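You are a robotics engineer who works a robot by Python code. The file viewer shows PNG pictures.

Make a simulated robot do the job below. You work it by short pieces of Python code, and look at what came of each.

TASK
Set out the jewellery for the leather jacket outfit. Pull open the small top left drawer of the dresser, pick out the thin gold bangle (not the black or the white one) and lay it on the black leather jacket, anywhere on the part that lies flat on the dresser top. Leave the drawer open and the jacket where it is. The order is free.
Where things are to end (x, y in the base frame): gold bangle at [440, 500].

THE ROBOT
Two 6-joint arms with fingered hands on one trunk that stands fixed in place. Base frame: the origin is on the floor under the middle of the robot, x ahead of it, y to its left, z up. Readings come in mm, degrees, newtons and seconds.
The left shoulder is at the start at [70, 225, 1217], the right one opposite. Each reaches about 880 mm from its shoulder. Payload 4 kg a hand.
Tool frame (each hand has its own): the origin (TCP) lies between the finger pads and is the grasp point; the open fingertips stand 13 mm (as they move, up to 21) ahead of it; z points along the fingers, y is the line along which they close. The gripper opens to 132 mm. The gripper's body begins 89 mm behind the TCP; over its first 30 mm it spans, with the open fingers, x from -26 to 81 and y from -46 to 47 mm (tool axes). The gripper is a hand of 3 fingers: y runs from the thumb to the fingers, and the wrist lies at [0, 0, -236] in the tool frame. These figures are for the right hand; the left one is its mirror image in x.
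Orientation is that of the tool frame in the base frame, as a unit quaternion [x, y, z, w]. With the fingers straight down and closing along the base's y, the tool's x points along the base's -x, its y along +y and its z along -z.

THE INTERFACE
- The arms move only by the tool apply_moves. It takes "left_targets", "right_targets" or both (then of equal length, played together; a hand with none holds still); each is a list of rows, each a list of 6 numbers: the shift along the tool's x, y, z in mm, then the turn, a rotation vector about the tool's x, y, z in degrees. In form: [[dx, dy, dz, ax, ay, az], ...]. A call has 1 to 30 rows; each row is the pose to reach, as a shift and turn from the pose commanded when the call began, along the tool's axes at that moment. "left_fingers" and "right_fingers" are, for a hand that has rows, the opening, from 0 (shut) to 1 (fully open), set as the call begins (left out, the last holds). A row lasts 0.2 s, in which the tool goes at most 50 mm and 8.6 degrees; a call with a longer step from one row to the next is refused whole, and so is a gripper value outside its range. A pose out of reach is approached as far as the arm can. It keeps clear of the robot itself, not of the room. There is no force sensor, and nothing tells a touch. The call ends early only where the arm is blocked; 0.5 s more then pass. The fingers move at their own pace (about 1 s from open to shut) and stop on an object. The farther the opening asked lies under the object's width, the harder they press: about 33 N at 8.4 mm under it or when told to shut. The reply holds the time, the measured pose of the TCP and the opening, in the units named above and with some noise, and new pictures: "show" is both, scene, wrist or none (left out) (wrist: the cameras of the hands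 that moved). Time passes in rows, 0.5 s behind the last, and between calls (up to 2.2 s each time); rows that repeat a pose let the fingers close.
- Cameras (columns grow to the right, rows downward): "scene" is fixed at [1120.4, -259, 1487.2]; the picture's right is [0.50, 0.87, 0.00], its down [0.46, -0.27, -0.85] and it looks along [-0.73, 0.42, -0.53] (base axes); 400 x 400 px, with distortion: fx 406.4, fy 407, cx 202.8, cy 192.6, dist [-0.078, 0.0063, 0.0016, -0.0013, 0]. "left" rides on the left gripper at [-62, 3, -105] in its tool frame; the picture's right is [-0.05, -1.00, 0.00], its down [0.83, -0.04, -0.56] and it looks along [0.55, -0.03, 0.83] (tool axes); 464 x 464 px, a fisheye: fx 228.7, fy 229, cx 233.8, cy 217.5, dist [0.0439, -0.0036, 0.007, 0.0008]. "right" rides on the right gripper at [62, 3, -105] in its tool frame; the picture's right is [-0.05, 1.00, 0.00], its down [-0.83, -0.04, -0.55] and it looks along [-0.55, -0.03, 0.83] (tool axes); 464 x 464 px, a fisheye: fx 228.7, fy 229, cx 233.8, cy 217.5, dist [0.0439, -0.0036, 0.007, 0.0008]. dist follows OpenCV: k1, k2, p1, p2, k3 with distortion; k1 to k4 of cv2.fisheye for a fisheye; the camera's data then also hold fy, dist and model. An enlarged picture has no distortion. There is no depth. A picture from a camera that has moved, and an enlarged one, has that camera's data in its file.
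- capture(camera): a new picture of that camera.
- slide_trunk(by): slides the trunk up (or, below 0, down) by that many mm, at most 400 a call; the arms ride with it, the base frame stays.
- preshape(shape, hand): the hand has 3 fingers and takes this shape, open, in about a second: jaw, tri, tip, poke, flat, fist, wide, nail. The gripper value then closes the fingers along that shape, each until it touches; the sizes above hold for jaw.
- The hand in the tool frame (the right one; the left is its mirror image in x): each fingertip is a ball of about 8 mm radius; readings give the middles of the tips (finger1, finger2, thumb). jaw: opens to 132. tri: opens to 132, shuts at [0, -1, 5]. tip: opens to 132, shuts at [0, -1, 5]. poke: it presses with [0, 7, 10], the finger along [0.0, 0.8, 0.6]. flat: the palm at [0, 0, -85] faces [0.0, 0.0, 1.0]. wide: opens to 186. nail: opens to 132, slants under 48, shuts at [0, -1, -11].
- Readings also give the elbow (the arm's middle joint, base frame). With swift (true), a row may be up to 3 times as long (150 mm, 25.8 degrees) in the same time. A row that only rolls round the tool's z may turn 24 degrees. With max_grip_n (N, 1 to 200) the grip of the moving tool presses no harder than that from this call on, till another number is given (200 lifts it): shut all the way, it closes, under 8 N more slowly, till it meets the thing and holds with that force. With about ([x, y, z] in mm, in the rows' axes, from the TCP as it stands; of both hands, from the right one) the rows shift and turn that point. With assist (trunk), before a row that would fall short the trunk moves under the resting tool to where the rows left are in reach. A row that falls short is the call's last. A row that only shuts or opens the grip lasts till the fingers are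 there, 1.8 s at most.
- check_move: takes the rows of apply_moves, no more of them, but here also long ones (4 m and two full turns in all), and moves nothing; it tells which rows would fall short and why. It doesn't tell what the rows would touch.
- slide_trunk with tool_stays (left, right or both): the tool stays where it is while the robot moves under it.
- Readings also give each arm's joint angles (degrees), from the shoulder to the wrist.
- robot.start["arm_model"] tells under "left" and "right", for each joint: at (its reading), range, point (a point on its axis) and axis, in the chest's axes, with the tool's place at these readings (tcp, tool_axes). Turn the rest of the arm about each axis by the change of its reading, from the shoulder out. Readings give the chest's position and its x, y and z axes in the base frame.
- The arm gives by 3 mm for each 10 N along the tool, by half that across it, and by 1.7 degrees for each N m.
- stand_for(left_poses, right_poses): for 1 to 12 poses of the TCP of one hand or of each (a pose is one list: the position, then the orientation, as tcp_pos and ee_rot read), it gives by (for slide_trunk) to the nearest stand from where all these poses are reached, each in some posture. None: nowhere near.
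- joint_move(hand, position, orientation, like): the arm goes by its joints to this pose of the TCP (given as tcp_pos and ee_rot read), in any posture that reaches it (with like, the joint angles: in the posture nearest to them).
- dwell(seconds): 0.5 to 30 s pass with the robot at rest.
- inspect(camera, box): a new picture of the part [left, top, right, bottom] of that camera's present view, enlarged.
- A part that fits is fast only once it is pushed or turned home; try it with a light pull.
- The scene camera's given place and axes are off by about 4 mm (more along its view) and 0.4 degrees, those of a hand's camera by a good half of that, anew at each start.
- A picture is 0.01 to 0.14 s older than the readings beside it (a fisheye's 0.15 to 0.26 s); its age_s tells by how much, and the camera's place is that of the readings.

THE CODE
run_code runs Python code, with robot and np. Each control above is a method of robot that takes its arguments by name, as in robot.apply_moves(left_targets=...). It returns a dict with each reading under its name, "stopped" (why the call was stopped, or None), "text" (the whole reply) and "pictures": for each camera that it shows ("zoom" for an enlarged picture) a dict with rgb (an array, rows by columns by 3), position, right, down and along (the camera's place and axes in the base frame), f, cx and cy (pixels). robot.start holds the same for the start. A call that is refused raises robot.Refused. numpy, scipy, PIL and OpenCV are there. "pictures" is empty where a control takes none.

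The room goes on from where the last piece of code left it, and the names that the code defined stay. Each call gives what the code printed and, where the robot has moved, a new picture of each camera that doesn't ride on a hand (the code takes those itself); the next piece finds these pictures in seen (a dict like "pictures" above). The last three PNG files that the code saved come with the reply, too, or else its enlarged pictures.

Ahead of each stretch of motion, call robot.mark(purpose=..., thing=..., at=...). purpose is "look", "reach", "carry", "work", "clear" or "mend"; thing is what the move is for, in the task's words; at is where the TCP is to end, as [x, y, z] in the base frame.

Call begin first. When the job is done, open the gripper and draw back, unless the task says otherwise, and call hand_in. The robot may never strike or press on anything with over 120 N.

Request:
begin()

```text
The code runs in /workdir/runs/start0.
t: 0.0
left_tcp_pos: [659.2, 225.2, 1111.6]
left_ee_rot: [0.001, 1.0, -0.001, 0.0]
left_finger_gap: 132.2
left_shape: jaw
left_fingertips: [[-12.1, 75.1, 4.8], [11.5, 74.0, 4.8], [-0.4, -74.9, 3.3]]
left_joint angles: [134.7, 0.0, 0.0, 61.2, 0.0, -72.4, 89.9]
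left_elbow: [320.5, 223.8, 1421.0]
right_tcp_pos: [659.9, -225.5, 1111.6]
right_ee_rot: [-0.001, 1.0, 0.0, 0.0]
right_finger_gap: 131.7
right_shape: jaw
right_fingertips: [[12.5, 74.8, 4.7], [-11.4, 74.7, 4.6], [-0.2, -75.3, 4.0]]
right_joint angles: [134.6, 0.0, 0.0, 61.1, 0.0, -72.5, -90.0]
right_elbow: [319.2, -223.9, 1423.4]
trunk travel left (down, up): [-750.0, 90.0]
chest position: [24.1, -0.5, 1217.0]
chest axes: [[0.9998, 0.0, -0.0192], [0.0, 1.0, 0.0], [0.0192, 0.0, 0.9998]]
at 0 s; pictures: scene
```

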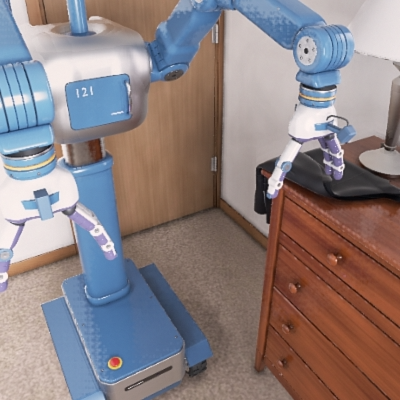

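```python
from PIL import Image
import cv2
print(robot.start.keys())
print(robot.start['arm_model'])
P={}
for c in ['scene','left','right']:
    r=robot.capture(camera=c)
    p=r['pictures'][c]; P[c]=p
    print(c,{k:v for k,v in p.items() if k!='rgb'})
    im=Image.fromarray(p['rgb']); im.resize((im.width*2,im.height*2),Image.LANCZOS).save(f'{c}0.png')
```

```text
dict_keys(['stopped', 'text', 't', 'left_tcp_pos', 'left_ee_rot', 'left_finger_gap', 'left_shape', 'left_fingertips', 'left_joint angles', 'left_elbow', 'right_tcp_pos', 'right_ee_rot', 'right_finger_gap', 'right_shape', 'right_fingertips', 'right_joint angles', 'right_elbow', 'trunk travel left (down, up)', 'chest position', 'chest axes', 'pictures', 'arm_model'])
{'left': {'at': [134.68, 0.02, 0.0, 61.18, 0.03, -72.39, 89.9], 'range': [[-66.0, 170.0], [-23.0, 147.0], [0.0, 0.0], [2.0, 144.0], [-164.0, 164.0], [-115.0, 115.0], [-172.0, 172.0]], 'point': [[46.6, 155.0, 1.3], [46.6, 225.0, 1.3], [114.1, 225.0, 70.7], [293.0, 225.1, 211.6], [398.9, 225.1, 213.6], [607.0, 225.2, 156.2], [609.1, 225.1, 101.3]], 'axis': [[0.0, -1.0, 0.0], [-0.7167, 0.0, 0.6974], [0.0, 0.0, 0.0], [-0.0003, 1.0, -0.0002], [-0.9641, -0.0002, 0.2656], [0.0004, -1.0, 0.0008], [-0.0385, 0.0008, 0.9993]], 'slides': [False, False, False, False, False, False, False], 'tcp': [616.1, 225.0, -79.9], 'tool_axes': [[-0.9993, 0.0013, -0.0385], [0.0013, 1.0, -0.0007], [0.0385, -0.0008, -0.9993]]}, 'right': {'at': [134.65, -0.02, 0.0, 61.11, 0.02, -72.47, -89.98], 'range': [[-66.0, 170.0], [-23.0, 147.0], [0.0, 0.0], [2.0, 144.0], [-164.0, 164.0], [-115.0, 115.0], [-172.0, 172.0]], 'point': [[46.6, -155.0, 1.3], [46.6, -225.0, 1.3], [114.1, -225.0, 70.6], [293.1, -224.9, 211.4], [399.0, -224.9, 213.5], [607.2, -224.8, 156.3], [609.3, -224.8, 101.3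]], 'axis': [[0.0, -1.0, 0.0], [0.7163, 0.0, -0.6978], [0.0, 0.0, 0.0], [-0.0003, 1.0, -0.0003], [0.9643, 0.0002, -0.2649], [0.0002, -1.0, -0.0001], [0.0378, 0.0001, -0.9993]], 'slides': [False, False, False, False, False, False, False], 'tcp': [616.1, -224.8, -79.9], 'tool_axes': [[-0.9993, 0.0001, -0.0378], [0.0001, 1.0, 0.0001], [0.0378, 0.0001, -0.9993]]}}
scene {'position': array([1120.4, -259. , 1487.2]), 'right': array([0.5008, 0.8655, 0.    ]), 'down': array([ 0.459 , -0.2656, -0.8478]), 'along': array([-0.7338,  0.4246, -0.5303]), 'f': 406.4, 'cx': 202.8, 'cy': 192.6, 'fy': 407.0, 'dist': array([-0.078 ,  0.0063,  0.0016, -0.0013,  0.    ]), 'model': 'radial', 'age_s': 0.106}
left {'position': array([ 722.5,  227.2, 1216.2]), 'right': array([ 0.0517, -0.9986,  0.0012]), 'down': array([-0.8304, -0.0422,  0.5556]), 'along': array([-0.5547, -0.0298, -0.8314]), 'f': 228.7, 'cx': 233.8, 'cy': 217.5, 'fy': 229.0, 'dist': array([ 0.0439, -0.0036,  0.007 ,  0.0008]), 'model': 'fisheye', 'age_s': 0.194}
right {'position': array([ 597.3, -221. , 1216.7]), 'right': array([ 5.260e-02,  9.986e-01, -3.000e-04]), 'down': array([ 0.8313, -0.0437,  0.5542]), 'along': array([ 0.5533, -0.0294, -0.8325]), 'f': 228.7, 'cx': 233.8, 'cy': 217.5, 'fy': 229.0, 'dist': array([ 0.0439, -0.0036,  0.007 ,  0.0008]), 'model': 'fisheye', 'age_s': 0.23}
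at 0 s; pictures: scene0.png, left0.png, right0.png
```

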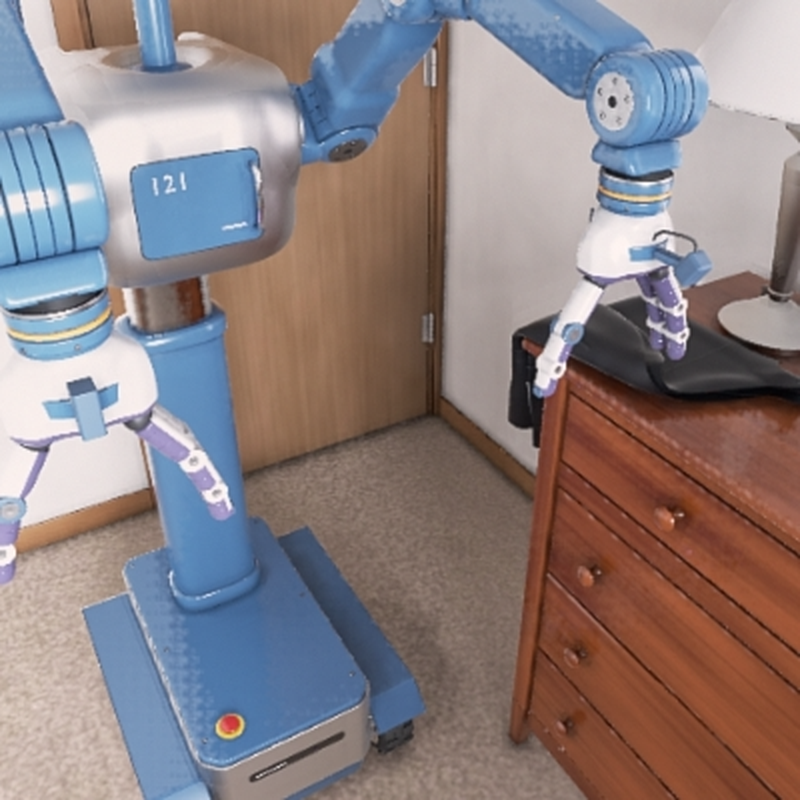

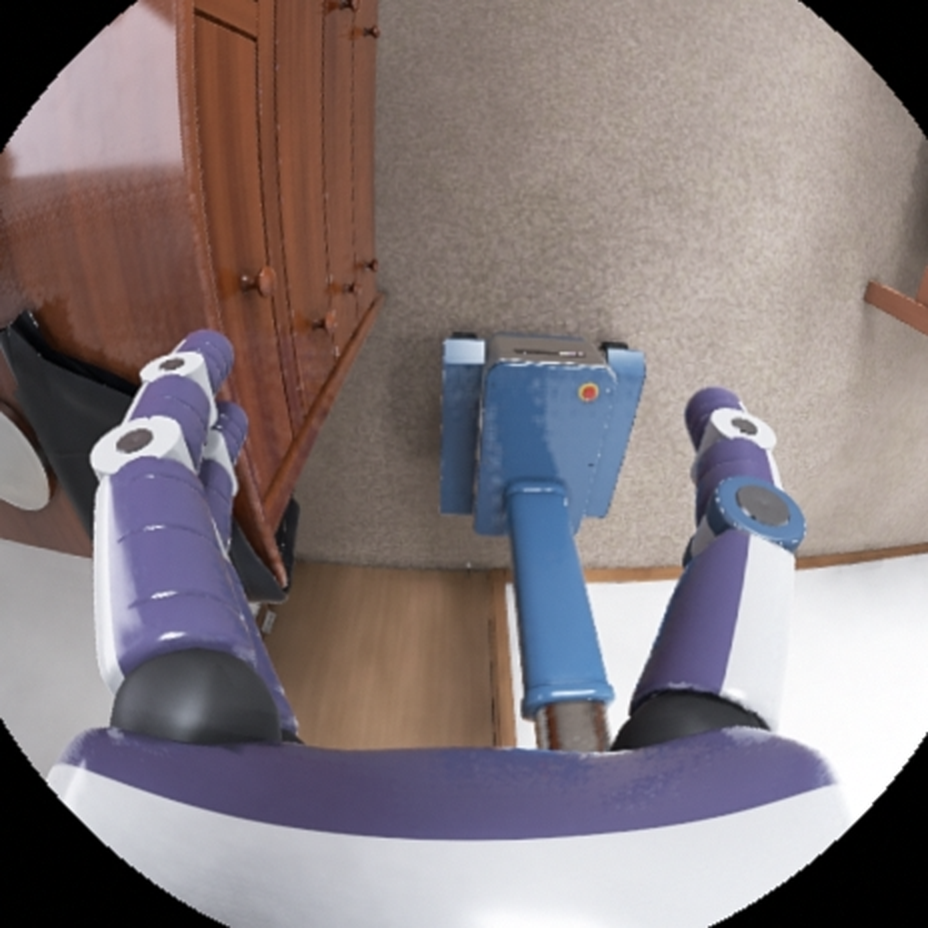

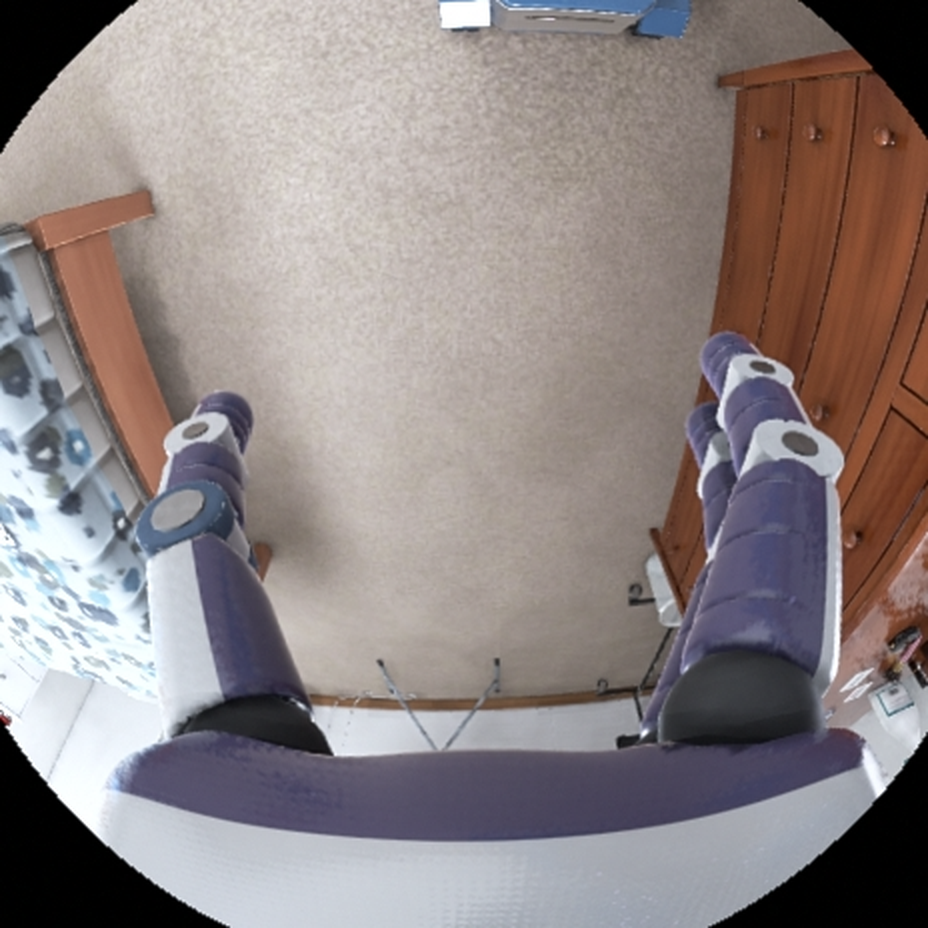

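```python
from scipy.spatial.transform import Rotation as Rot
def ray(p,u,v):
    fy=p.get('fy',p['f'])
    K=np.array([[p['f'],0,p['cx']],[0,fy,p['cy']],[0,0,1.]])
    m=p.get('model')
    pt=np.array([[[u,v]]],float)
    if m=='fisheye':
        x=(u-p['cx'])/p['f'];y=(v-p['cy'])/fy
        td=np.hypot(x,y);k=p['dist'];t=td
        for _ in range(30):
            t=t-(t*(1+k[0]*t**2+k[1]*t**4+k[2]*t**6+k[3]*t**8)-td)/(1+3*k[0]*t**2+5*k[1]*t**4+7*k[2]*t**6+9*k[3]*t**8)
        d=np.array([np.sin(t)*x/max(td,1e-9),np.sin(t)*y/max(td,1e-9),np.cos(t)])
    elif m is not None and 'dist' in p and p['dist'] is not None:
        x,y=cv2.undistortPoints(pt,K,np.array(p['dist']))[0,0]; d=np.array([x,y,1])
    else:
        d=np.array([(u-p['cx'])/p['f'],(v-p['cy'])/fy,1])
    w=d[0]*np.array(p['right'])+d[1]*np.array(p['down'])+d[2]*np.array(p['along'])
    return np.array(p['position'],float),w/np.linalg.norm(w)
def proj(p,X):
    X=np.array(X,float)-p['position']
    c=np.array([X@p['right'],X@p['down'],X@p['along']])
    fy=p.get('fy',p['f']);m=p.get('model')
    if m=='fisheye':
        r=np.hypot(c[0],c[1]);t=np.arctan2(r,c[2]);k=p['dist']
        td=t*(1+k[0]*t**2+k[1]*t**4+k[2]*t**6+k[3]*t**8)
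        return np.array([p['cx']+p['f']*td*c[0]/r,p['cy']+fy*td*c[1]/r])
    x,y=c[0]/c[2],c[1]/c[2]
    if m is not None and p.get('dist') is not None:
        k1,k2,p1,p2,k3=p['dist'];r2=x*x+y*y;g=1+k1*r2+k2*r2*r2+k3*r2**3
        x,y=x*g+2*p1*x*y+p2*(r2+2*x*x),y*g+p1*(r2+2*y*y)+2*p2*x*y
    return np.array([p['cx']+p['f']*x,p['cy']+fy*y])
def tri(*rays):
    A=np.zeros((3,3));b=np.zeros(3)
    for o,d in rays:
        M=np.eye(3)-np.outer(d,d);A+=M;b+=M@o
    X=np.linalg.solve(A,b)
    return X.round(1),[round(float(np.linalg.norm(np.cross(X-o,d))),1) for o,d in rays]
def hit(r,ax,val):
    o,d=r;return (o+d*(val-o[ax])/d[ax]).round(1)
def zoom(cam,box,name):
    r=robot.inspect(camera=cam,box=box);p=r['pictures']['zoom']
    Image.fromarray(p['rgb']).save(name+'.png');P[name]=p
    print(name,p['rgb'].shape,{k:v for k,v in p.items() if k!='rgb'})
    return p
zoom('scene',[240,130,400,290],'zs1')
zoom('left',[70,90,190,210],'zl1')
zoom('scene',[300,225,367,292],'zs2')
```

```text
zs1 (400, 400, 3) {'position': array([1120.4, -259. , 1487.2]), 'right': array([0.5008, 0.8655, 0.    ]), 'down': array([ 0.459 , -0.2656, -0.8478]), 'along': array([-0.7338,  0.4246, -0.5303]), 'f': 985.6, 'cx': -90.4, 'cy': 157.1, 'age_s': 0.106}
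zl1 (464, 464, 3) {'position': array([ 722.5,  227.2, 1216.2]), 'right': array([ 0.0517, -0.9986,  0.0012]), 'down': array([-0.8304, -0.0422,  0.5556]), 'along': array([-0.5547, -0.0298, -0.8314]), 'f': 615.1, 'cx': 583.0, 'cy': 468.6, 'age_s': 0.194}
zs2 (400, 400, 3) {'position': array([1120.4, -259. , 1487.2]), 'right': array([0.5008, 0.8655, 0.    ]), 'down': array([ 0.459 , -0.2656, -0.8478]), 'along': array([-0.7338,  0.4246, -0.5303]), 'f': 2338.2, 'cx': -562.6, 'cy': -183.7, 'age_s': 0.106}
at 0 s; pictures: zs1.png, zl1.png, zs2.png
```

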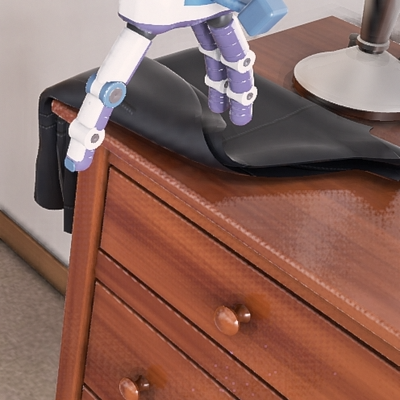

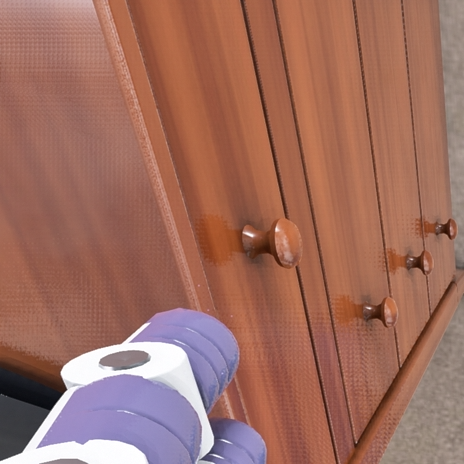

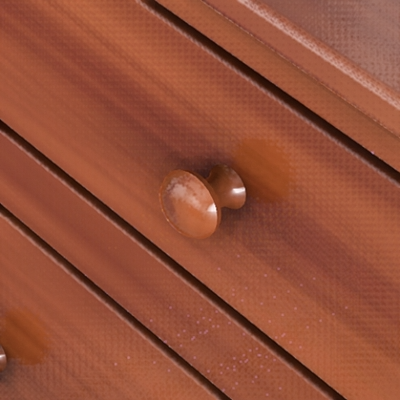

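```python
print('knob face',tri(ray(P['zs2'],188,205),ray(P['zl1'],288,243)))
print('knob base',tri(ray(P['zs2'],229,187),ray(P['zl1'],249,241)))
print('knob2',tri(ray(P['zs1'],128,391),ray(P['zl1'],390,312)))
zoom('left',[70,0,190,120],'zl2')
zoom('left',[0,130,170,330],'zl3')
zoom('right',[340,0,464,124],'zr1')
```

```text
knob face (array([612.5, 413.6, 801.2]), [0.3, 0.3])
knob base (array([612.1, 439.2, 800. ]), [0.2, 0.2])
knob2 (array([493.7, 415.1, 595.8]), [0.5, 0.5])
zl2 (464, 464, 3) {'position': array([ 722.5,  227.2, 1216.2]), 'right': array([ 0.0517, -0.9986,  0.0012]), 'down': array([-0.8304, -0.0422,  0.5556]), 'along': array([-0.5547, -0.0298, -0.8314]), 'f': 392.1, 'cx': 514.1, 'cy': 642.2, 'age_s': 0.194}
zl3 (464, 464, 3) {'position': array([ 722.5,  227.2, 1216.2]), 'right': array([ 0.0517, -0.9986,  0.0012]), 'down': array([-0.8304, -0.0422,  0.5556]), 'along': array([-0.5547, -0.0298, -0.8314]), 'f': 334.3, 'cx': 556.4, 'cy': 197.7, 'age_s': 0.194}
zr1 (464, 464, 3) {'position': array([ 597.3, -221. , 1216.7]), 'right': array([ 5.260e-02,  9.986e-01, -3.000e-04]), 'down': array([ 0.8313, -0.0437,  0.5542]), 'along': array([ 0.5533, -0.0294, -0.8325]), 'f': 275.5, 'cx': -127.0, 'cy': 590.6, 'age_s': 0.23}
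at 0 s; pictures: zl2.png, zl3.png, zr1.png
```

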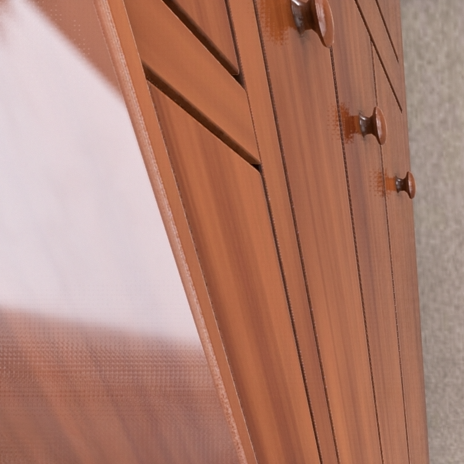

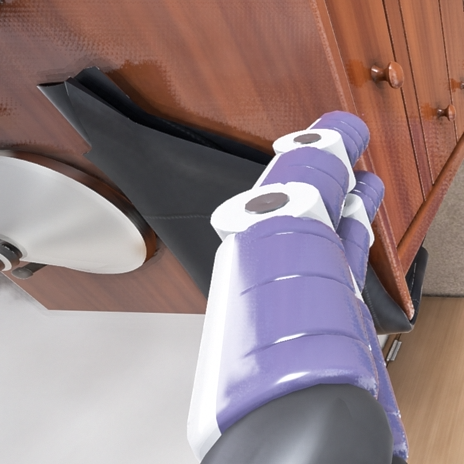

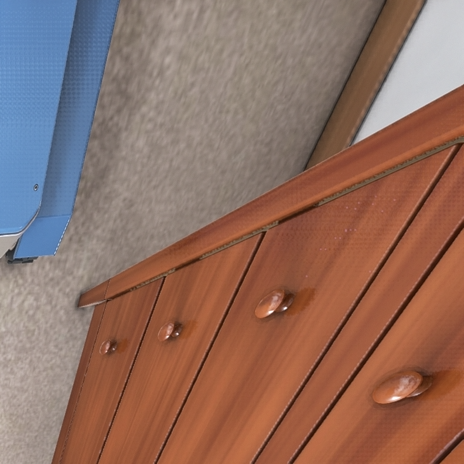

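```python
Y=440
for n,pts in [('zs1',[(110,165),(99,250),(95,281),(399,365),(280,399)]),('zl2',[(148,78),(259,167),(240,80),(323,463)]),('zs2',[(145,0),(399,180),(0,125),(345,399)])]:
    for q in pts: print(n,q,hit(ray(P[n],*q),1,Y))
# knobs far
print('knob3',tri(ray(P['scene'],286,328),ray(P['zl1'],427,262),ray(P['zr1'],166,332)))
print('knob2',tri(ray(P['zs1'],128,391),ray(P['zl1'],390,312),ray(P['zr1'],268,305)))
print('knob1',tri(ray(P['zs2'],188,205),ray(P['zl1'],288,243),ray(P['zr1'],396,388)))
for q in [(326,20),(380,125),(411,185)]: print(hit(ray(P['zl2'],*q),1,414))
# top front edge: plane from scene, rays from left
def planefrom(r1,r2):
    n=np.cross(r1[1],r2[1]);n/=np.linalg.norm(n);return r1[0],n
def hitp(r,pl):
    o,d=r;return (o+d*((pl[0]-o)@pl[1])/(d@pl[1])).round(1)
pl=planefrom(ray(P['zs2'],250,0),ray(P['zs2'],399,97))
for n,q in [('zl1',(97,0)),('zl1',(195,300)),('zl2',(100,0)),('zl2',(245,463))]:
    print('edge',hitp(ray(P[n],*q),pl))
print('jacket tip',tri(ray(P['zs1'],399,165),ray(P['zl3'],110,100)))
d=np.linalg.norm(np.array([612,414,801])-P['zl1']['position']);print(d)
for a,b in [((284,218),(288,268)),((262,231),(263,251))]:
    r1=ray(P['zl1'],*a)[1];r2=ray(P['zl1'],*b)[1];print('dia',np.arccos(r1@r2)*d)
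zoom('left',[115,125,155,165],'zl4')
zoom('scene',[250,135,340,225],'zs3')
zoom('scene',[310,120,400,210],'zs4')
```

```text
zs1 (110, 165) [386.5 440.  859.9]
zs1 (99, 250) [386.3 440.  733.4]
zs1 (95, 281) [386.2 440.  683.7]
zs1 (399, 365) [780.4 440.  866.3]
zs1 (280, 399) [678.4 440.  733.4]
zl2 (148, 78) [853.3 440.  855.7]
zl2 (259, 167) [855.1 440.  738.8]
zl2 (240, 80) [897.6 440.  740.6]
zl2 (323, 463) [633.  440.  730.9]
zs2 (145, 0) [546.9 440.  860.4]
zs2 (399, 180) [688.8 440.  861.1]
zs2 (0, 125) [474.1 440.  736.2]
zs2 (345, 399) [692.5 440.  740.7]
knob3 (array([496.3, 414.3, 417.5]), [1.7, 0.8, 0.9])
knob2 (array([495. , 414.1, 598.4]), [0.9, 0.7, 0.6])
knob1 (array([612., 414., 801.]), [0.5, 0.6, 0.9])
[989.6 414.  596.1]
[988.4 414.  420.6]
[987.5 414.  236.1]
edge [731.2 413.8 920.1]
edge [613.6 412.4 918.2]
edge [846.8 408.3 927.8]
edge [665.2 410.6 921. ]
jacket tip (array([606. , 642.7, 910.7]), [7.4, 7.4])
468.50350052054046
dia 30.653374579213324
dia 12.118130864883797
zl4 (464, 464, 3) {'position': array([ 722.5,  227.2, 1216.2]), 'right': array([ 0.0517, -0.9986,  0.0012]), 'down': array([-0.8304, -0.0422,  0.5556]), 'along': array([-0.5547, -0.0298, -0.8314]), 'f': 1730.9, 'cx': 1061.4, 'cy': 841.6, 'age_s': 0.194}
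zs3 (400, 400, 3) {'position': array([1120.4, -259. , 1487.2]), 'right': array([0.5008, 0.8655, 0.    ]), 'down': array([ 0.459 , -0.2656, -0.8478]), 'along': array([-0.7338,  0.4246, -0.5303]), 'f': 1773.7, 'cx': -206.5, 'cy': 256.0, 'age_s': 0.106}
zs4 (400, 400, 3) {'position': array([1120.4, -259. , 1487.2]), 'right': array([0.5008, 0.8655, 0.    ]), 'down': array([ 0.459 , -0.2656, -0.8478]), 'along': array([-0.7338,  0.4246, -0.5303]), 'f': 1727.6, 'cx': -458.8, 'cy': 320.7, 'age_s': 0.106}
at 0 s; pictures: zl4.png, zs3.png, zs4.png
```

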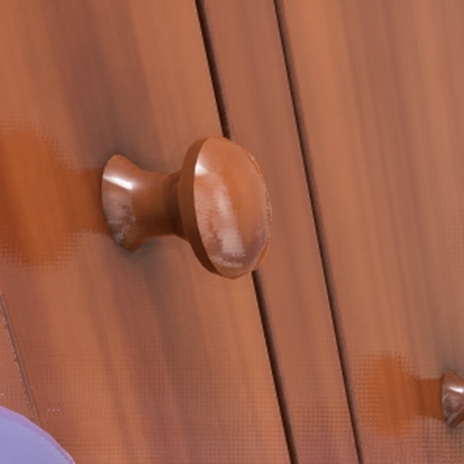

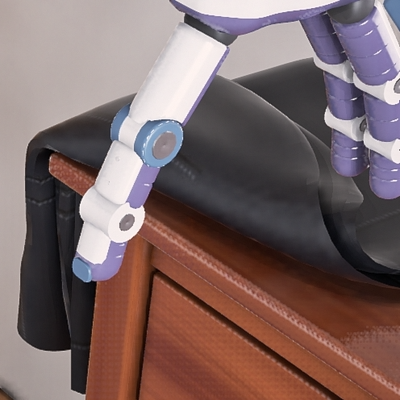

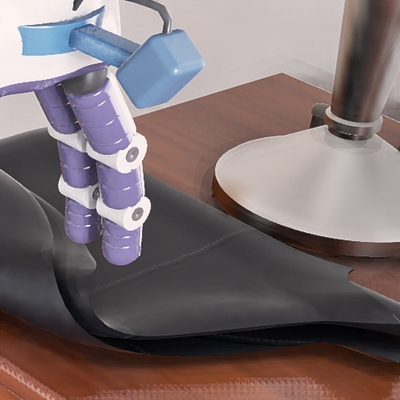

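```python
S=robot.start
def RT(r,h='left'): return np.array(r[h+'_tcp_pos'],float),Rot.from_quat(r[h+'_ee_rot'])
t,R=RT(S)
for f in S['left_fingertips']:
    X=t+R.apply(f);print(X.round(1),proj(P['zs3'],X).round(1),proj(P['zs4'],X).round(1),proj(P['left'],X).round(1))
def frame(z,y):
    z=np.array(z,float);z/=np.linalg.norm(z);y=np.array(y,float);y-=z*(y@z);y/=np.linalg.norm(y)
    return Rot.from_matrix(np.c_[np.cross(y,z),y,z])
def zdir(yaw,pitch):
    a,b=np.radians([yaw,pitch]);return np.array([np.sin(a)*np.cos(b),np.cos(a)*np.cos(b),-np.sin(b)])
for yaw,pitch in [(0,0),(0,20),(0,35),(20,20),(30,0)]:
    for yy in [(-1,0,0),(1,0,0),(0,0,1),(0,0,-1)]:
        Rg=frame(zdir(yaw,pitch),yy)
        poses=[[612,y,801]+list(Rg.as_quat()) for y in (420,300,150)]
        r=robot.stand_for(left_poses=poses)
        print(yaw,pitch,yy,r['text'])
```

```text
[ 671.5  300.3 1106.6] [391.6 182.2] [123.8 248.8] [101.7 179.9]
[ 647.8  299.2 1106.7] [350. 160.] [ 83.2 227.2] [111.7 214.4]
[ 659.5  150.3 1108.4] [100.5 258. ] [-159.8  322.7] [355.2 210.4]
0 0 (-1, 0, 0) by: None
0 0 (1, 0, 0) by: None
0 0 (0, 0, 1) by: None
0 0 (0, 0, -1) by: None
0 20 (-1, 0, 0) by: None
0 20 (1, 0, 0) by: None
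0 20 (0, 0, 1) by: None
0 20 (0, 0, -1) by: None
0 35 (-1, 0, 0) by: None
0 35 (1, 0, 0) by: None
0 35 (0, 0, 1) by: None
0 35 (0, 0, -1) by: None
20 20 (-1, 0, 0) by: None
20 20 (1, 0, 0) by: None
20 20 (0, 0, 1) by: None
20 20 (0, 0, -1) by: None
30 0 (-1, 0, 0) by: None
30 0 (1, 0, 0) by: None
30 0 (0, 0, 1) by: None
30 0 (0, 0, -1) by: None
at 0 s; pictures: scene
```

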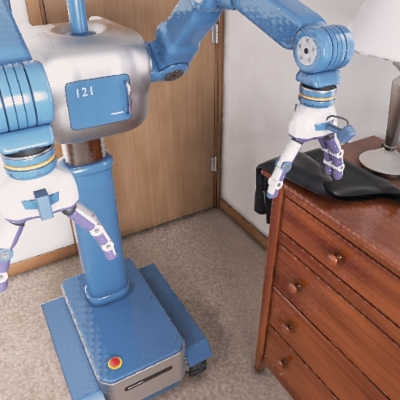

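```python
from scipy.optimize import least_squares
AM=S['arm_model']
def fk(h,q,dz=0,pitch=0.0385,full=False):
    m=AM[h];T=np.eye(4);pts=[]
    for i in range(7):
        a=np.array(m['axis'][i]);p=np.array(m['point'][i])
        pts.append((T@np.r_[p,1])[:3])
        if np.linalg.norm(a)<.5: continue
        Rm=Rot.from_rotvec(a/np.linalg.norm(a)*np.radians(q[i]-m['at'][i])).as_matrix()
        A=np.eye(4);A[:3,:3]=Rm;A[:3,3]=p-Rm@p;T=T@A
    tcp=(T@np.r_[m['tcp'],1])[:3];Rt=T[:3,:3]@np.array(m['tool_axes']).T
    C=Rot.from_rotvec([0,pitch,0]).as_matrix();c=C@np.array([0,0,1217+dz])
    if full: return [C@p+c for p in pts]+[C@tcp+c]
    return C@tcp+c,Rot.from_matrix(C@Rt)
print(fk('left',AM['left']['at'])[0])
idx=[0,1,3,4,5,6]
def ik(h,t,R,dz=0,q0=None,n=1,pitch=0.0385):
    rg=np.array(AM[h]['range'])[idx];out=[]
    rs=np.random.RandomState(0)
    for k in range(n):
        x0=np.array(q0)[idx] if (q0 is not None and k==0) else rs.uniform(rg[:,0],rg[:,1])
        x0=np.clip(x0,rg[:,0]+.01,rg[:,1]-.01)
        def f(x):
            q=np.zeros(7);q[idx]=x;a,b=fk(h,q,dz,pitch)
            return np.r_[a-t,200*(b*R.inv()).as_rotvec()]
        s=least_squares(f,x0,bounds=(rg[:,0],rg[:,1]),max_nfev=60)
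        q=np.zeros(7);q[idx]=s.x
        e=np.linalg.norm(s.fun)
        if not any(np.abs(q-o[1]).max()<2 for o in out): out.append((round(e,1),q.round(0)))
    out.sort(key=lambda o:o[0]);return out
q0=AM['left']['at']
for yaw,pitch in [(0,0),(0,30),(30,0),(30,30)]:
  for dz in (0,-200,-400):
    Rg=frame(zdir(yaw,pitch),(-1,0,0))
    print(yaw,pitch,dz,[ (e,q.astype(int).tolist()) for y in (420,170) for e,q in ik('left',np.array([612,y,801.]),Rg,dz,q0,2)[:1]])
for y in (420,350,300,250,200,150):
    Rg=frame(zdir(0,25),(-1,0,0))
    print(y,robot.stand_for(left_poses=[[612,y,801]+list(Rg.as_quat())])['text'])
```

```text
[ 659.41098501  225.         1112.54338021]
0 0 0 [(np.float64(14.5), [58, -4, 0, 11, 90, 90, 44]), (np.float64(59.4), [57, -23, 0, 9, 93, 102, 43])]
0 0 -200 [(np.float64(0.0), [102, -5, 0, 66, 94, 92, 55]), (np.float64(43.3), [70, -23, 0, 2, 91, 115, 24])]
0 0 -400 [(np.float64(0.0), [128, -6, 0, 78, 96, 91, 41]), (np.float64(61.3), [105, -23, 0, 26, 105, 115, 16])]
0 30 0 [(np.float64(0.0), [88, -1, 0, 54, 108, 66, 53]), (np.float64(8.1), [65, -23, 0, 7, 118, 94, 39])]
0 30 -200 [(np.float64(0.0), [119, -1, 0, 78, 112, 68, 46]), (np.float64(37.8), [98, -23, 0, 31, 135, 101, 32])]
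0 30 -400 [(np.float64(0.0), [139, -1, 0, 75, 118, 77, 24]), (np.float64(31.4), [119, -23, 0, 30, 138, 110, 15])]
30 0 0 [(np.float64(164.9), [93, 34, 0, 98, 164, -86, -89]), (np.float64(161.0), [57, -23, 0, 2, -89, -88, 172])]
30 0 -200 [(np.float64(134.1), [123, 48, 0, 121, 164, -92, -115]), (np.float64(143.4), [72, -23, 0, 2, -91, -102, 172])]
30 0 -400 [(np.float64(128.7), [156, 65, 0, 131, 164, -86, -147]), (np.float64(127.0), [94, -23, 0, 2, -84, -108, 172])]
30 30 0 [(np.float64(0.0), [98, 3, 0, 85, 64, 55, 94]), (np.float64(49.7), [89, -23, 0, 60, 104, 61, 71])]
30 30 -200 [(np.float64(0.0), [131, 4, 0, 105, 72, 52, 79]), (np.float64(85.0), [128, -23, 0, 81, 135, 48, 40])]
30 30 -400 [(np.float64(89.1), [154, 10, 0, 83, -53, -55, 172]), (np.float64(71.6), [149, -23, 0, 76, 151, 63, 14])]
420 by: -300.0
350 by: -300.0
300 by: -300.0
250 by: None
200 by: None
150 by: None
at 0 s; pictures: scene
```

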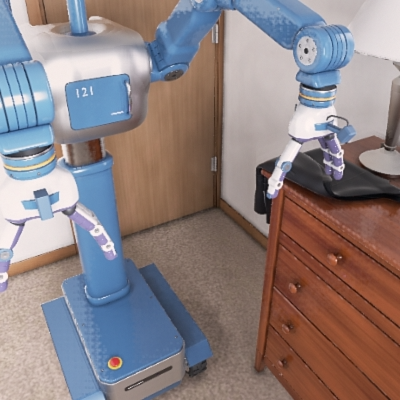

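```python
for yaw,pitch in [(0,15),(0,25),(0,35)]:
  for dz in (0,-50,-100,-150,-200):
    z=zdir(yaw,pitch);Rg=frame(z,(-1,0,0))
    q=[90,-3,0,50,100,75,50];best=None;first=None
    for y in range(420,120,-10):
        e,q=ik('left',np.array([612,y,801.]),Rg,dz,q,1)[0]
        if first is None:first=(e,q.astype(int).tolist())
        if e>0.5:break
        best=(y,q.astype(int).tolist())
    print(yaw,pitch,dz,first,best)
zoom('scene',[320,0,400,80],'zs5')
zoom('scene',[300,60,400,160],'zs6')
print('lamp base left',hit(ray(P['zs4'],213,185),2,915),'front',hit(ray(P['zs4'],360,258),2,912),'stem',hit(ray(P['zs4'],352,135),2,960))
```

```text
0 15 0 (np.float64(0.0), [74, -3, 0, 35, 101, 81, 51]) (320, [66, -12, 0, 18, 105, 91, 45])
0 15 -50 (np.float64(0.0), [86, -3, 0, 51, 101, 80, 55]) (230, [68, -20, 0, 14, 107, 100, 41])
0 15 -100 (np.float64(0.0), [96, -4, 0, 61, 102, 79, 56]) (230, [86, -22, 0, 40, 115, 96, 49])
0 15 -150 (np.float64(0.0), [104, -4, 0, 68, 102, 79, 55]) (250, [98, -22, 0, 54, 118, 92, 50])
0 15 -200 (np.float64(0.0), [111, -4, 0, 73, 103, 79, 52]) (260, [107, -23, 0, 61, 120, 90, 48])
0 25 0 (np.float64(0.0), [84, -2, 0, 49, 106, 71, 54]) (230, [69, -19, 0, 18, 115, 91, 44])
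0 25 -50 (np.float64(0.0), [94, -2, 0, 60, 106, 70, 55]) (210, [83, -23, 0, 36, 121, 90, 49])
0 25 -100 (np.float64(0.0), [102, -2, 0, 68, 107, 70, 54]) (230, [96, -23, 0, 52, 124, 85, 50])
0 25 -150 (np.float64(0.0), [110, -2, 0, 73, 108, 71, 52]) (240, [105, -23, 0, 60, 127, 83, 48])
0 25 -200 (np.float64(0.0), [117, -3, 0, 77, 109, 71, 48]) (260, [114, -22, 0, 67, 128, 81, 45])
0 35 0 (np.float64(0.0), [92, 0, 0, 58, 110, 61, 52]) (180, [78, -23, 0, 28, 126, 85, 47])
0 35 -50 (np.float64(0.0), [100, 0, 0, 66, 111, 61, 52]) (200, [93, -23, 0, 48, 130, 79, 49])
0 35 -100 (np.float64(0.0), [108, 0, 0, 72, 112, 62, 50]) (220, [103, -23, 0, 59, 133, 75, 48])
0 35 -150 (np.float64(0.0), [115, 0, 0, 76, 113, 63, 47]) (230, [112, -23, 0, 65, 135, 74, 45])
0 35 -200 (np.float64(0.0), [122, 0, 0, 79, 115, 65, 43]) (240, [119, -23, 0, 69, 137, 74, 41])
zs5 (400, 400, 3) {'position': array([1120.4, -259. , 1487.2]), 'right': array([0.5008, 0.8655, 0.    ]), 'down': array([ 0.459 , -0.2656, -0.8478]), 'along': array([-0.7338,  0.4246, -0.5303]), 'f': 1873.9, 'cx': -548.9, 'cy': 926.0, 'age_s': 0.106}
zs6 (400, 400, 3) {'position': array([1120.4, -259. , 1487.2]), 'right': array([0.5008, 0.8655, 0.    ]), 'down': array([ 0.459 , -0.2656, -0.8478]), 'along': array([-0.7338,  0.4246, -0.5303]), 'f': 1537.6, 'cx': -370.0, 'cy': 520.5, 'age_s': 0.106}
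lamp base left [410.7 706.  915. ] front [529.6 713.4 912. ] stem [462.4 772.6 960. ]
at 0 s; pictures: zs5.png, zs6.png
```

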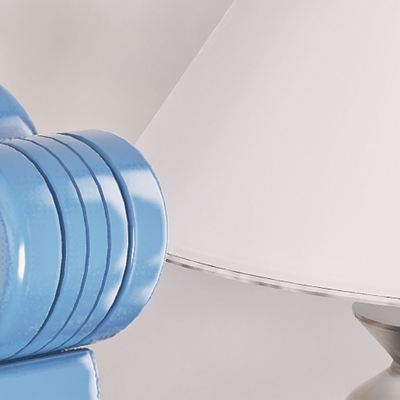

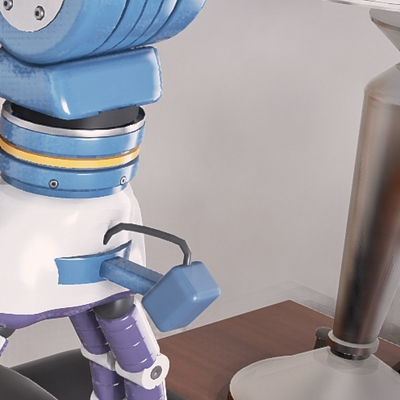

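```python
from scipy.spatial.transform import Slerp
from scipy.interpolate import CubicSpline,PchipInterpolator
cmd={'t':np.array([659.4,225.1,1111.6]),'R':Rot.from_quat([0,1,0,0])}
last={'r':S}
def rows_of(poses):
    return [[*map(float,cmd['R'].inv().apply(t-cmd['t'])),*map(float,np.degrees((cmd['R'].inv()*R).as_rotvec()))] for t,R in poses]
def path(wps,vmax=40,wmax=7.5,ease=True,n=None):
    """smooth path from the commanded pose through waypoints [(t,R)]"""
    W=[(cmd['t'],cmd['R'])]+[(np.array(t,float),R) for t,R in wps]
    seg=[max(np.linalg.norm(b[0]-a[0])/vmax,np.degrees((a[1].inv()*b[1]).magnitude())/wmax,1e-3) for a,b in zip(W,W[1:])]
    s=np.r_[0,np.cumsum(seg)]
    pos=PchipInterpolator(s,np.array([w[0] for w in W]));sl=Slerp(s,Rot.concatenate([w[1] for w in W]))
    N=n or max(1,int(np.ceil(s[-1])))
    while True:
        if ease and N>=4:
            v=np.minimum(1,np.minimum((np.arange(N)+1)/2.5,(N-np.arange(N))/2.5))
        else: v=np.ones(N)
        u=np.clip(np.cumsum(v)/v.sum()*s[-1],0,s[-1])
        out=[(pos(x),sl([x])[0]) for x in u]
        A=[W[0]]+out
        if all(np.linalg.norm(b[0]-a[0])<=min(49,vmax*1.15) and np.degrees((a[1].inv()*b[1]).magnitude())<=min(8.5,wmax*1.13) for a,b in zip(A,A[1:])): return out
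        N+=1
def report(r):
    t,R=RT(r);print('t',r['t'],'stopped',r['stopped'],'tcp',t,'err',(t-cmd['t']).round(1),'rot err',np.degrees((R*cmd['R'].inv()).as_rotvec()).round(1),'gap',r['left_finger_gap'],'\n tips',r['left_fingertips'],'q',r['left_joint angles'],'chest',r['chest position'])
def go(poses,fingers=None,**kw):
    a=dict(left_targets=rows_of(poses),**kw)
    if fingers is not None:a['left_fingers']=float(fingers)
    r=robot.apply_moves(**a);last['r']=r
    cmd['t'],cmd['R']=np.array(poses[-1][0],float),poses[-1][1]
    report(r)
    if r['stopped']: print(r['text'])
    return r
def snap(cam,name,sc=2):
    p=robot.capture(camera=cam)['pictures'][cam];P[name]=p
    im=Image.fromarray(p['rgb']);im.resize((im.width*sc,im.height*sc),Image.LANCZOS).save(name+'.png');return p
Rk=frame(zdir(0,27),(-1,0,0));zk=zdir(0,27)
K=np.array([612.3,418.5,802.5])
pre=K-60*zk
pp=path([([635,290,930],Slerp([0,1],Rot.concatenate([cmd['R'],Rk]))([0.65])[0]),(pre,Rk)])
print(len(pp))
q=AM['left']['at']
for t,R in pp:
    e,q=ik('left',t,R,0,q,1)[0];print(t.round(0),e,q)
print(robot.check_move(left_targets=rows_of(pp+[(K,Rk)]+[(K-[0,d,0],Rk) for d in (50,100,150,180,200,210,220,230)]))['text'])
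```

```text
15
[ 659.  226. 1103.] 0.0 [136.  -1.   0.  65.  -1. -68.  93.]
[ 657.  229. 1087.] 0.0 [137.  -2.   0.  70.  -4. -62. 100.]
[ 655.  233. 1066.] 0.0 [138.  -4.   0.  76.  -8. -54. 110.]
[ 653.  240. 1046.] 0.0 [138.  -6.   0.  81. -13. -47. 122.]
[ 650.  247. 1025.] 0.0 [137.  -8.   0.  85. -21. -43. 136.]
[ 647.  255. 1004.] 0.0 [135. -10.   0.  87. -29. -40. 151.]
[644. 264. 983.] 0.0 [132. -11.   0.  88. -38. -39. 167.]
[640. 274. 962.] 16.7 [127. -11.   0.  84. -40. -43. 172.]
[637. 285. 941.] 41.7 [122.  -9.   0.  77. -39. -49. 172.]
[633. 296. 920.] 65.8 [116.  -7.   0.  69. -39. -55. 172.]
[629. 309. 898.] 87.9 [104.  -6.   0.  51. -40. -67. 172.]
[624. 325. 877.] 82.4 [ 74.  -7.   0.   2. -52. -91. 172.]
[619. 343. 856.] 95.7 [ 72.  -5.   0.   2. -52. -90. 172.]
[615. 357. 838.] 109.8 [ 71.  -3.   0.   2. -52. -89. 172.]
[612. 365. 830.] 117.6 [ 71.  -2.   0.   2. -52. -88. 172.]
left hand would fall short: row 8, 9, 10, 11, 12, 13, 14, 15, 16, 17, 18, 19, 20, 21, 22, 23, 24 (row 8: joint 6 at its end (1 is at the shoulder); short by 10.0 mm and 3.0 degrees; no clear posture reaches the last pose from here; with assist the robot looks for a place from which the rows are in reach)
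left fingertips at the last pose, as now bent (base frame): [[539.0, 198.0, 812.0], [539.0, 187.0, 790.0], [688.0, 192.0, 802.0]]
at 0 s; pictures: scene
```

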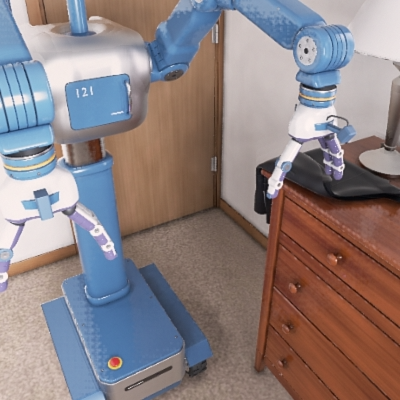

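```python
Rk=frame(zdir(0,27),(1,0,0))
pp=path([([635,290,930],Slerp([0,1],Rot.concatenate([cmd['R'],Rk]))([0.65])[0]),(pre,Rk)])
q=AM['left']['at']
ext=[(K,Rk)]+[(K-[0,d,0],Rk) for d in (50,100,150,180,200,210,220,230)]
for t,R in pp+ext:
    e,q=ik('left',t,R,0,q,1)[0];print(t.round(0),e,q)
for k in range(4,10):
    print(ext[k-1][0],robot.check_move(left_targets=rows_of(pp+ext[:k]))['text'])
for dz in (-15,-30,-45):
  for t,R in ext[-4:]:
    print(dz,t,ik('left',t,R,dz,[80,-20,0,30,-60,-90,45],1)[0])
```

```text
[ 659.  226. 1103.] 0.0 [133.  -1.   0.  60.  -1. -73.  88.]
[ 657.  229. 1087.] 0.0 [130.  -2.   0.  57.  -4. -76.  85.]
[ 655.  233. 1066.] 0.0 [126.  -3.   0.  54.  -7. -78.  81.]
[ 653.  240. 1046.] 0.0 [122.  -4.   0.  52. -11. -80.  77.]
[ 650.  247. 1025.] 0.0 [119.  -5.   0.  50. -15. -81.  73.]
[ 647.  255. 1004.] 0.0 [115.  -6.   0.  48. -19. -82.  69.]
[644. 264. 983.] 0.0 [112.  -7.   0.  48. -24. -82.  66.]
[640. 274. 962.] 0.0 [109.  -8.   0.  48. -29. -81.  63.]
[637. 285. 941.] 0.0 [106.  -9.   0.  48. -34. -80.  60.]
[633. 296. 920.] 0.0 [103. -10.   0.  49. -39. -79.  58.]
[629. 309. 898.] 0.0 [100. -10.   0.  50. -45. -77.  56.]
[624. 325. 877.] 0.0 [ 98. -10.   0.  52. -52. -75.  55.]
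[619. 343. 856.] 0.0 [ 95.  -9.   0.  54. -59. -74.  55.]
[615. 357. 838.] 0.0 [ 92.  -8.   0.  55. -65. -72.  55.]
[612. 365. 830.] 0.0 [ 91.  -8.   0.  56. -68. -72.  55.]
[612. 418. 802.] 0.0 [ 86.  -2.   0.  52. -73. -69.  54.]
[612. 368. 802.] 0.0 [ 85.  -7.   0.  50. -69. -72.  54.]
[612. 318. 802.] 0.0 [ 84. -12.   0.  45. -65. -77.  53.]
[612. 268. 802.] 0.0 [ 80. -16.   0.  38. -63. -82.  51.]
[612. 238. 802.] 0.0 [ 76. -19.   0.  30. -62. -86.  48.]
[612. 218. 802.] 0.0 [ 72. -20.   0.  21. -63. -90.  45.]
[612. 208. 802.] 0.5 [ 66. -21.   0.  11. -64. -93.  41.]
[612. 198. 802.] 2.9 [ 66. -22.   0.  11. -64. -93.  41.]
[612. 188. 802.] 5.3 [ 66. -22.   0.  11. -64. -94.  41.]
[612.3 268.5 802.5] every row is in reach
left fingertips at the last pose, as now bent (base frame): [[687.0, 267.0, 791.0], [687.0, 278.0, 812.0], [538.0, 272.0, 801.0]]
[612.3 238.5 802.5] left hand would fall short: row 20 (row 20: the arm is stretched; short by 32.0 mm and 0.0 degrees; the last pose is in reach with the trunk moved by -50.0 mm; with assist the robot looks for a place from which the rows are in reach)
left fingertips at the last pose, as now bent (base frame): [[687.0, 237.0, 791.0], [687.0, 248.0, 812.0], [538.0, 242.0, 801.0]]
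[612.3 218.5 802.5] left hand would fall short: row 20, 21 (row 20: the arm is stretched; short by 32.0 mm and 0.0 degrees; the last pose is in reach with the trunk moved by -50.0 mm; with assist the robot looks for a place from which the rows are in reach)
left fingertips at the last pose, as now bent (base frame): [[687.0, 217.0, 791.0], [687.0, 228.0, 812.0], [538.0, 222.0, 801.0]]
[612.3 208.5 802.5] left hand would fall short: row 20, 21, 22 (row 20: the arm is stretched; short by 32.0 mm and 0.0 degrees; the last pose is in reach with the trunk moved by -50.0 mm; with assist the robot looks for a place from which the rows are in reach)
left fingertips at the last pose, as now bent (base frame): [[687.0, 207.0, 791.0], [687.0, 218.0, 812.0], [538.0, 212.0, 801.0]]
[612.3 198.5 802.5] left hand would fall short: row 20, 21, 22, 23 (row 20: the arm is stretched; short by 32.0 mm and 0.0 degrees; the last pose is in reach with the trunk moved by -100.0 mm; with assist the robot looks for a place from which the rows are in reach)
left fingertips at the last pose, as now bent (base frame): [[687.0, 197.0, 791.0], [687.0, 208.0, 812.0], [538.0, 202.0, 801.0]]
[612.3 188.5 802.5] left hand would fall short: row 20, 21, 22, 23, 24 (row 20: the arm is stretched; short by 32.0 mm and 0.0 degrees; no clear posture reaches the last pose from here; with assist the robot looks for a place from which the rows are in reach)
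left fingertips at the last pose, as now bent (base frame): [[687.0, 187.0, 791.0], [687.0, 198.0, 812.0], [538.0, 192.0, 801.0]]
-15 [612.3 218.5 802.5] (np.float64(0.0), array([ 78., -21.,   0.,  30., -61., -88.,  48.]))
-15 [612.3 208.5 802.5] (np.float64(0.0), array([ 76., -21.,   0.,  26., -61., -90.,  46.]))
-15 [612.3 198.5 802.5] (np.float64(0.0), array([ 72., -22.,   0.,  20., -62., -92.,  44.]))
-15 [612.3 188.5 802.5] (np.float64(1.1), array([ 68., -23.,   0.,  11., -64., -95.,  40.]))
-30 [612.3 218.5 802.5] (np.float64(0.0), array([ 82., -21.,   0.,  36., -59., -87.,  49.]))
-30 [612.3 208.5 802.5] (np.float64(0.0), array([ 81., -22.,   0.,  33., -59., -89.,  48.]))
-30 [612.3 198.5 802.5] (np.float64(0.0), array([ 79., -23.,   0.,  29., -59., -90.,  47.]))
-30 [612.3 188.5 802.5] (np.float64(1.7), array([ 64., -23.,   0.,   2., -66., -98.,  35.]))
-45 [612.3 218.5 802.5] (np.float64(0.0), array([ 86., -22.,   0.,  40., -58., -86.,  50.]))
-45 [612.3 208.5 802.5] (np.float64(0.0), array([ 85., -23.,   0.,  38., -57., -88.,  49.]))
-45 [612.3 198.5 802.5] (np.float64(1.7), array([ 82., -23.,   0.,  33., -58., -90.,  47.]))
-45 [612.3 188.5 802.5] (np.float64(6.0), array([ 77., -23.,   0.,  22., -59., -94.,  43.]))
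at 0 s; pictures: scene
```

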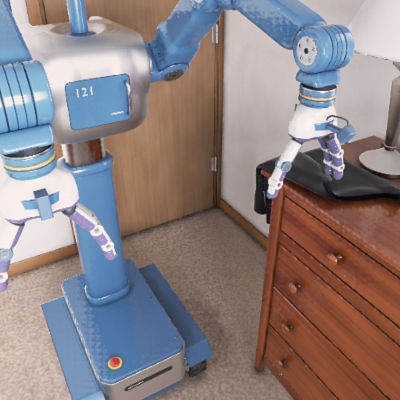

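```python
def pose(t,R): return [float(x) for x in t]+[float(x) for x in R.as_quat()]
Rd=frame((0,0,-1),(1,0,0))
for pit in (27,32):
  Rt=frame(zdir(0,pit),(1,0,0))
  for d in (180,200,210,220,230,240):
    ps=[pose(K-[0,k,0],Rt) for k in (0,d/2,d)]
    print(pit,d,robot.stand_for(left_poses=ps)['text'],robot.stand_for(left_poses=ps+[pose([612,330,755],Rd),pose([440,500,950],Rd)])['text'])
```

```text
27 180 by: None by: None
27 200 by: None by: None
27 210 by: None by: None
27 220 by: None by: None
27 230 by: None by: None
27 240 by: None by: None
32 180 by: -100.0 by: -100.0
32 200 by: -100.0 by: -100.0
32 210 by: None by: None
32 220 by: None by: None
32 230 by: None by: None
32 240 by: None by: None
at 0 s; pictures: scene
```

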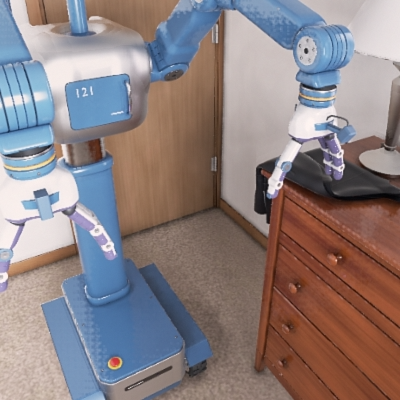

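```python
Rk=frame(zdir(0,30),(1,0,0));zk=zdir(0,30)
K=np.array([612.3,418.5,803.0]);pre=K-55*zk
robot.mark(purpose='reach',thing='knob of the small top left drawer',at=[float(x) for x in K])
r=robot.slide_trunk(by=-90)
cmd['t']=cmd['t']+[0,0,-90];report(r)
pp=path([([632,300,900],Slerp([0,1],Rot.concatenate([cmd['R'],Rk]))([0.65])[0]),(pre,Rk)])
ext=[(K,Rk)]+[(K-[0,d,0],Rk) for d in (50,100,150,180,200,210,220,230,240)]
c=robot.check_move(left_targets=rows_of(pp+ext));print(len(pp),c['text'])
```

```text
t 1.7 stopped None tcp [ 659.2  225.4 1022.7] err [-0.2  0.3  1.1] rot err [-0.1  0.  -0.1] gap 132.2 
 tips [[-12.1, 75.1, 4.8], [11.5, 74.0, 4.8], [-0.4, -74.9, 3.3]] q [134.2, 0.0, 0.0, 60.2, 0.0, -72.9, 89.9] chest [20.6, 0.0, 1128.4]
14 left hand would fall short: row 23, 24 (row 23: joint 2 at its end (1 is at the shoulder); short by 4.0 mm and 0.0 degrees; no clear posture reaches the last pose from here; it does with the tool turned by [-30.0, 0.0, 0.0] degrees about the base axes; with assist the robot looks for a place from which the rows are in reach)
left fingertips at the last pose, as now bent (base frame): [[687.0, 176.0, 792.0], [687.0, 189.0, 812.0], [538.0, 182.0, 802.0]]
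at 2 s; pictures: scene
```

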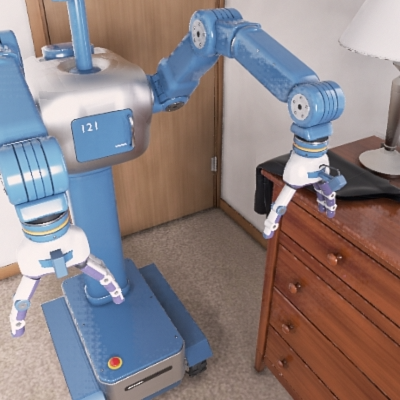

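```python
r=go(pp,fingers=0.5)
p=snap('left','l1')
print(proj(p,[612.3,413.6,801.2]),proj(p,[612.1,439.2,800]))
zoom('scene',[275,195,365,285],'zs7')
```

```text
t 5.6 stopped None tcp [613.3 372.  832.2] err [1.  1.1 1.7] rot err [-0.1 -0.3  0.1] gap 65.4 
 tips [[-12.1, 41.7, 5.0], [11.7, 41.0, 5.2], [0.0, -42.4, 4.1]] q [108.4, -7.4, 0.0, 72.0, -65.0, -67.9, 52.0] chest [21.1, 0.0, 1128.4]
[237.84807902 162.62333963] [236.83550319 166.57507272]
zs7 (400, 400, 3) {'position': array([1120.4, -259. , 1487.2]), 'right': array([0.5008, 0.8655, 0.    ]), 'down': array([ 0.459 , -0.2656, -0.8478]), 'along': array([-0.7338,  0.4246, -0.5303]), 'f': 1753.6, 'cx': -312.5, 'cy': -7.4, 'age_s': 0.1}
at 6 s; pictures: scene, l1.png, zs7.png
```

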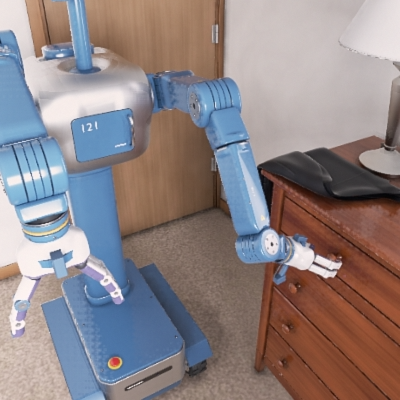

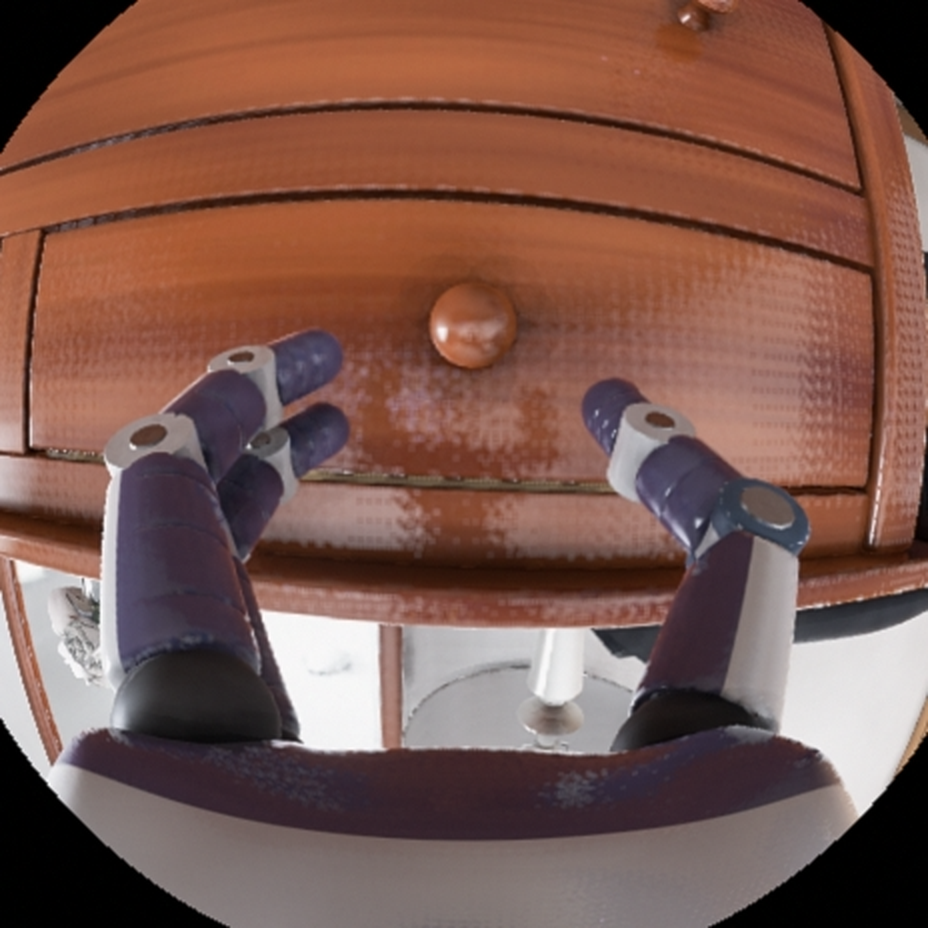

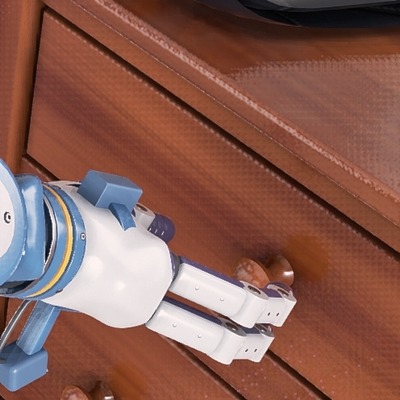

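```python
print(hit(ray(P['l1'],236.6,162.2),1,417), tri(ray(P['l1'],436.5,135),ray(P['zs1'],99,250)), tri(ray(P['l1'],433.5,245),ray(P['zs1'],110,165)))
Kc=np.array([612.2,417.8,802.0])
r=go(path([(Kc,Rk)],vmax=20))
r=go([(Kc,Rk)],fingers=0.0)
p=snap('left','l2')
zoom('scene',[300,225,367,292],'zs8')
```

```text
[613.1 417.  800.3] (array([392.1, 434.5, 739.4]), [0.0, 0.0]) (array([389. , 437.6, 862. ]), [0.0, 0.0])
t 6.7 stopped None tcp [612.2 417.6 803.3] err [ 0.  -0.2  1.3] rot err [-0.  -0.3  0.1] gap 65.3 
 tips [[-12.1, 41.7, 5.0], [12.2, 39.7, 4.1], [0.0, -42.4, 4.1]] q [104.5, -1.5, 0.0, 70.2, -71.3, -65.5, 53.4] chest [21.1, -0.3, 1128.4]
t 9.2 stopped None tcp [608.3 419.7 801.1] err [-3.9  1.9 -0.9] rot err [-0.4 -0.  -0.1] gap 23.9 
 tips [[-12.7, 19.8, 4.8], [11.7, 13.0, 1.8], [0.2, -17.0, 1.9]] q [104.5, -1.2, 0.0, 70.8, -71.5, -65.2, 53.7] chest [20.7, 0.2, 1127.5]
zs8 (400, 400, 3) {'position': array([1120.4, -259. , 1487.2]), 'right': array([0.5008, 0.8655, 0.    ]), 'down': array([ 0.459 , -0.2656, -0.8478]), 'along': array([-0.7338,  0.4246, -0.5303]), 'f': 2338.2, 'cx': -562.6, 'cy': -183.7, 'age_s': 0.11}
at 9 s; pictures: scene, l2.png, zs8.png
```

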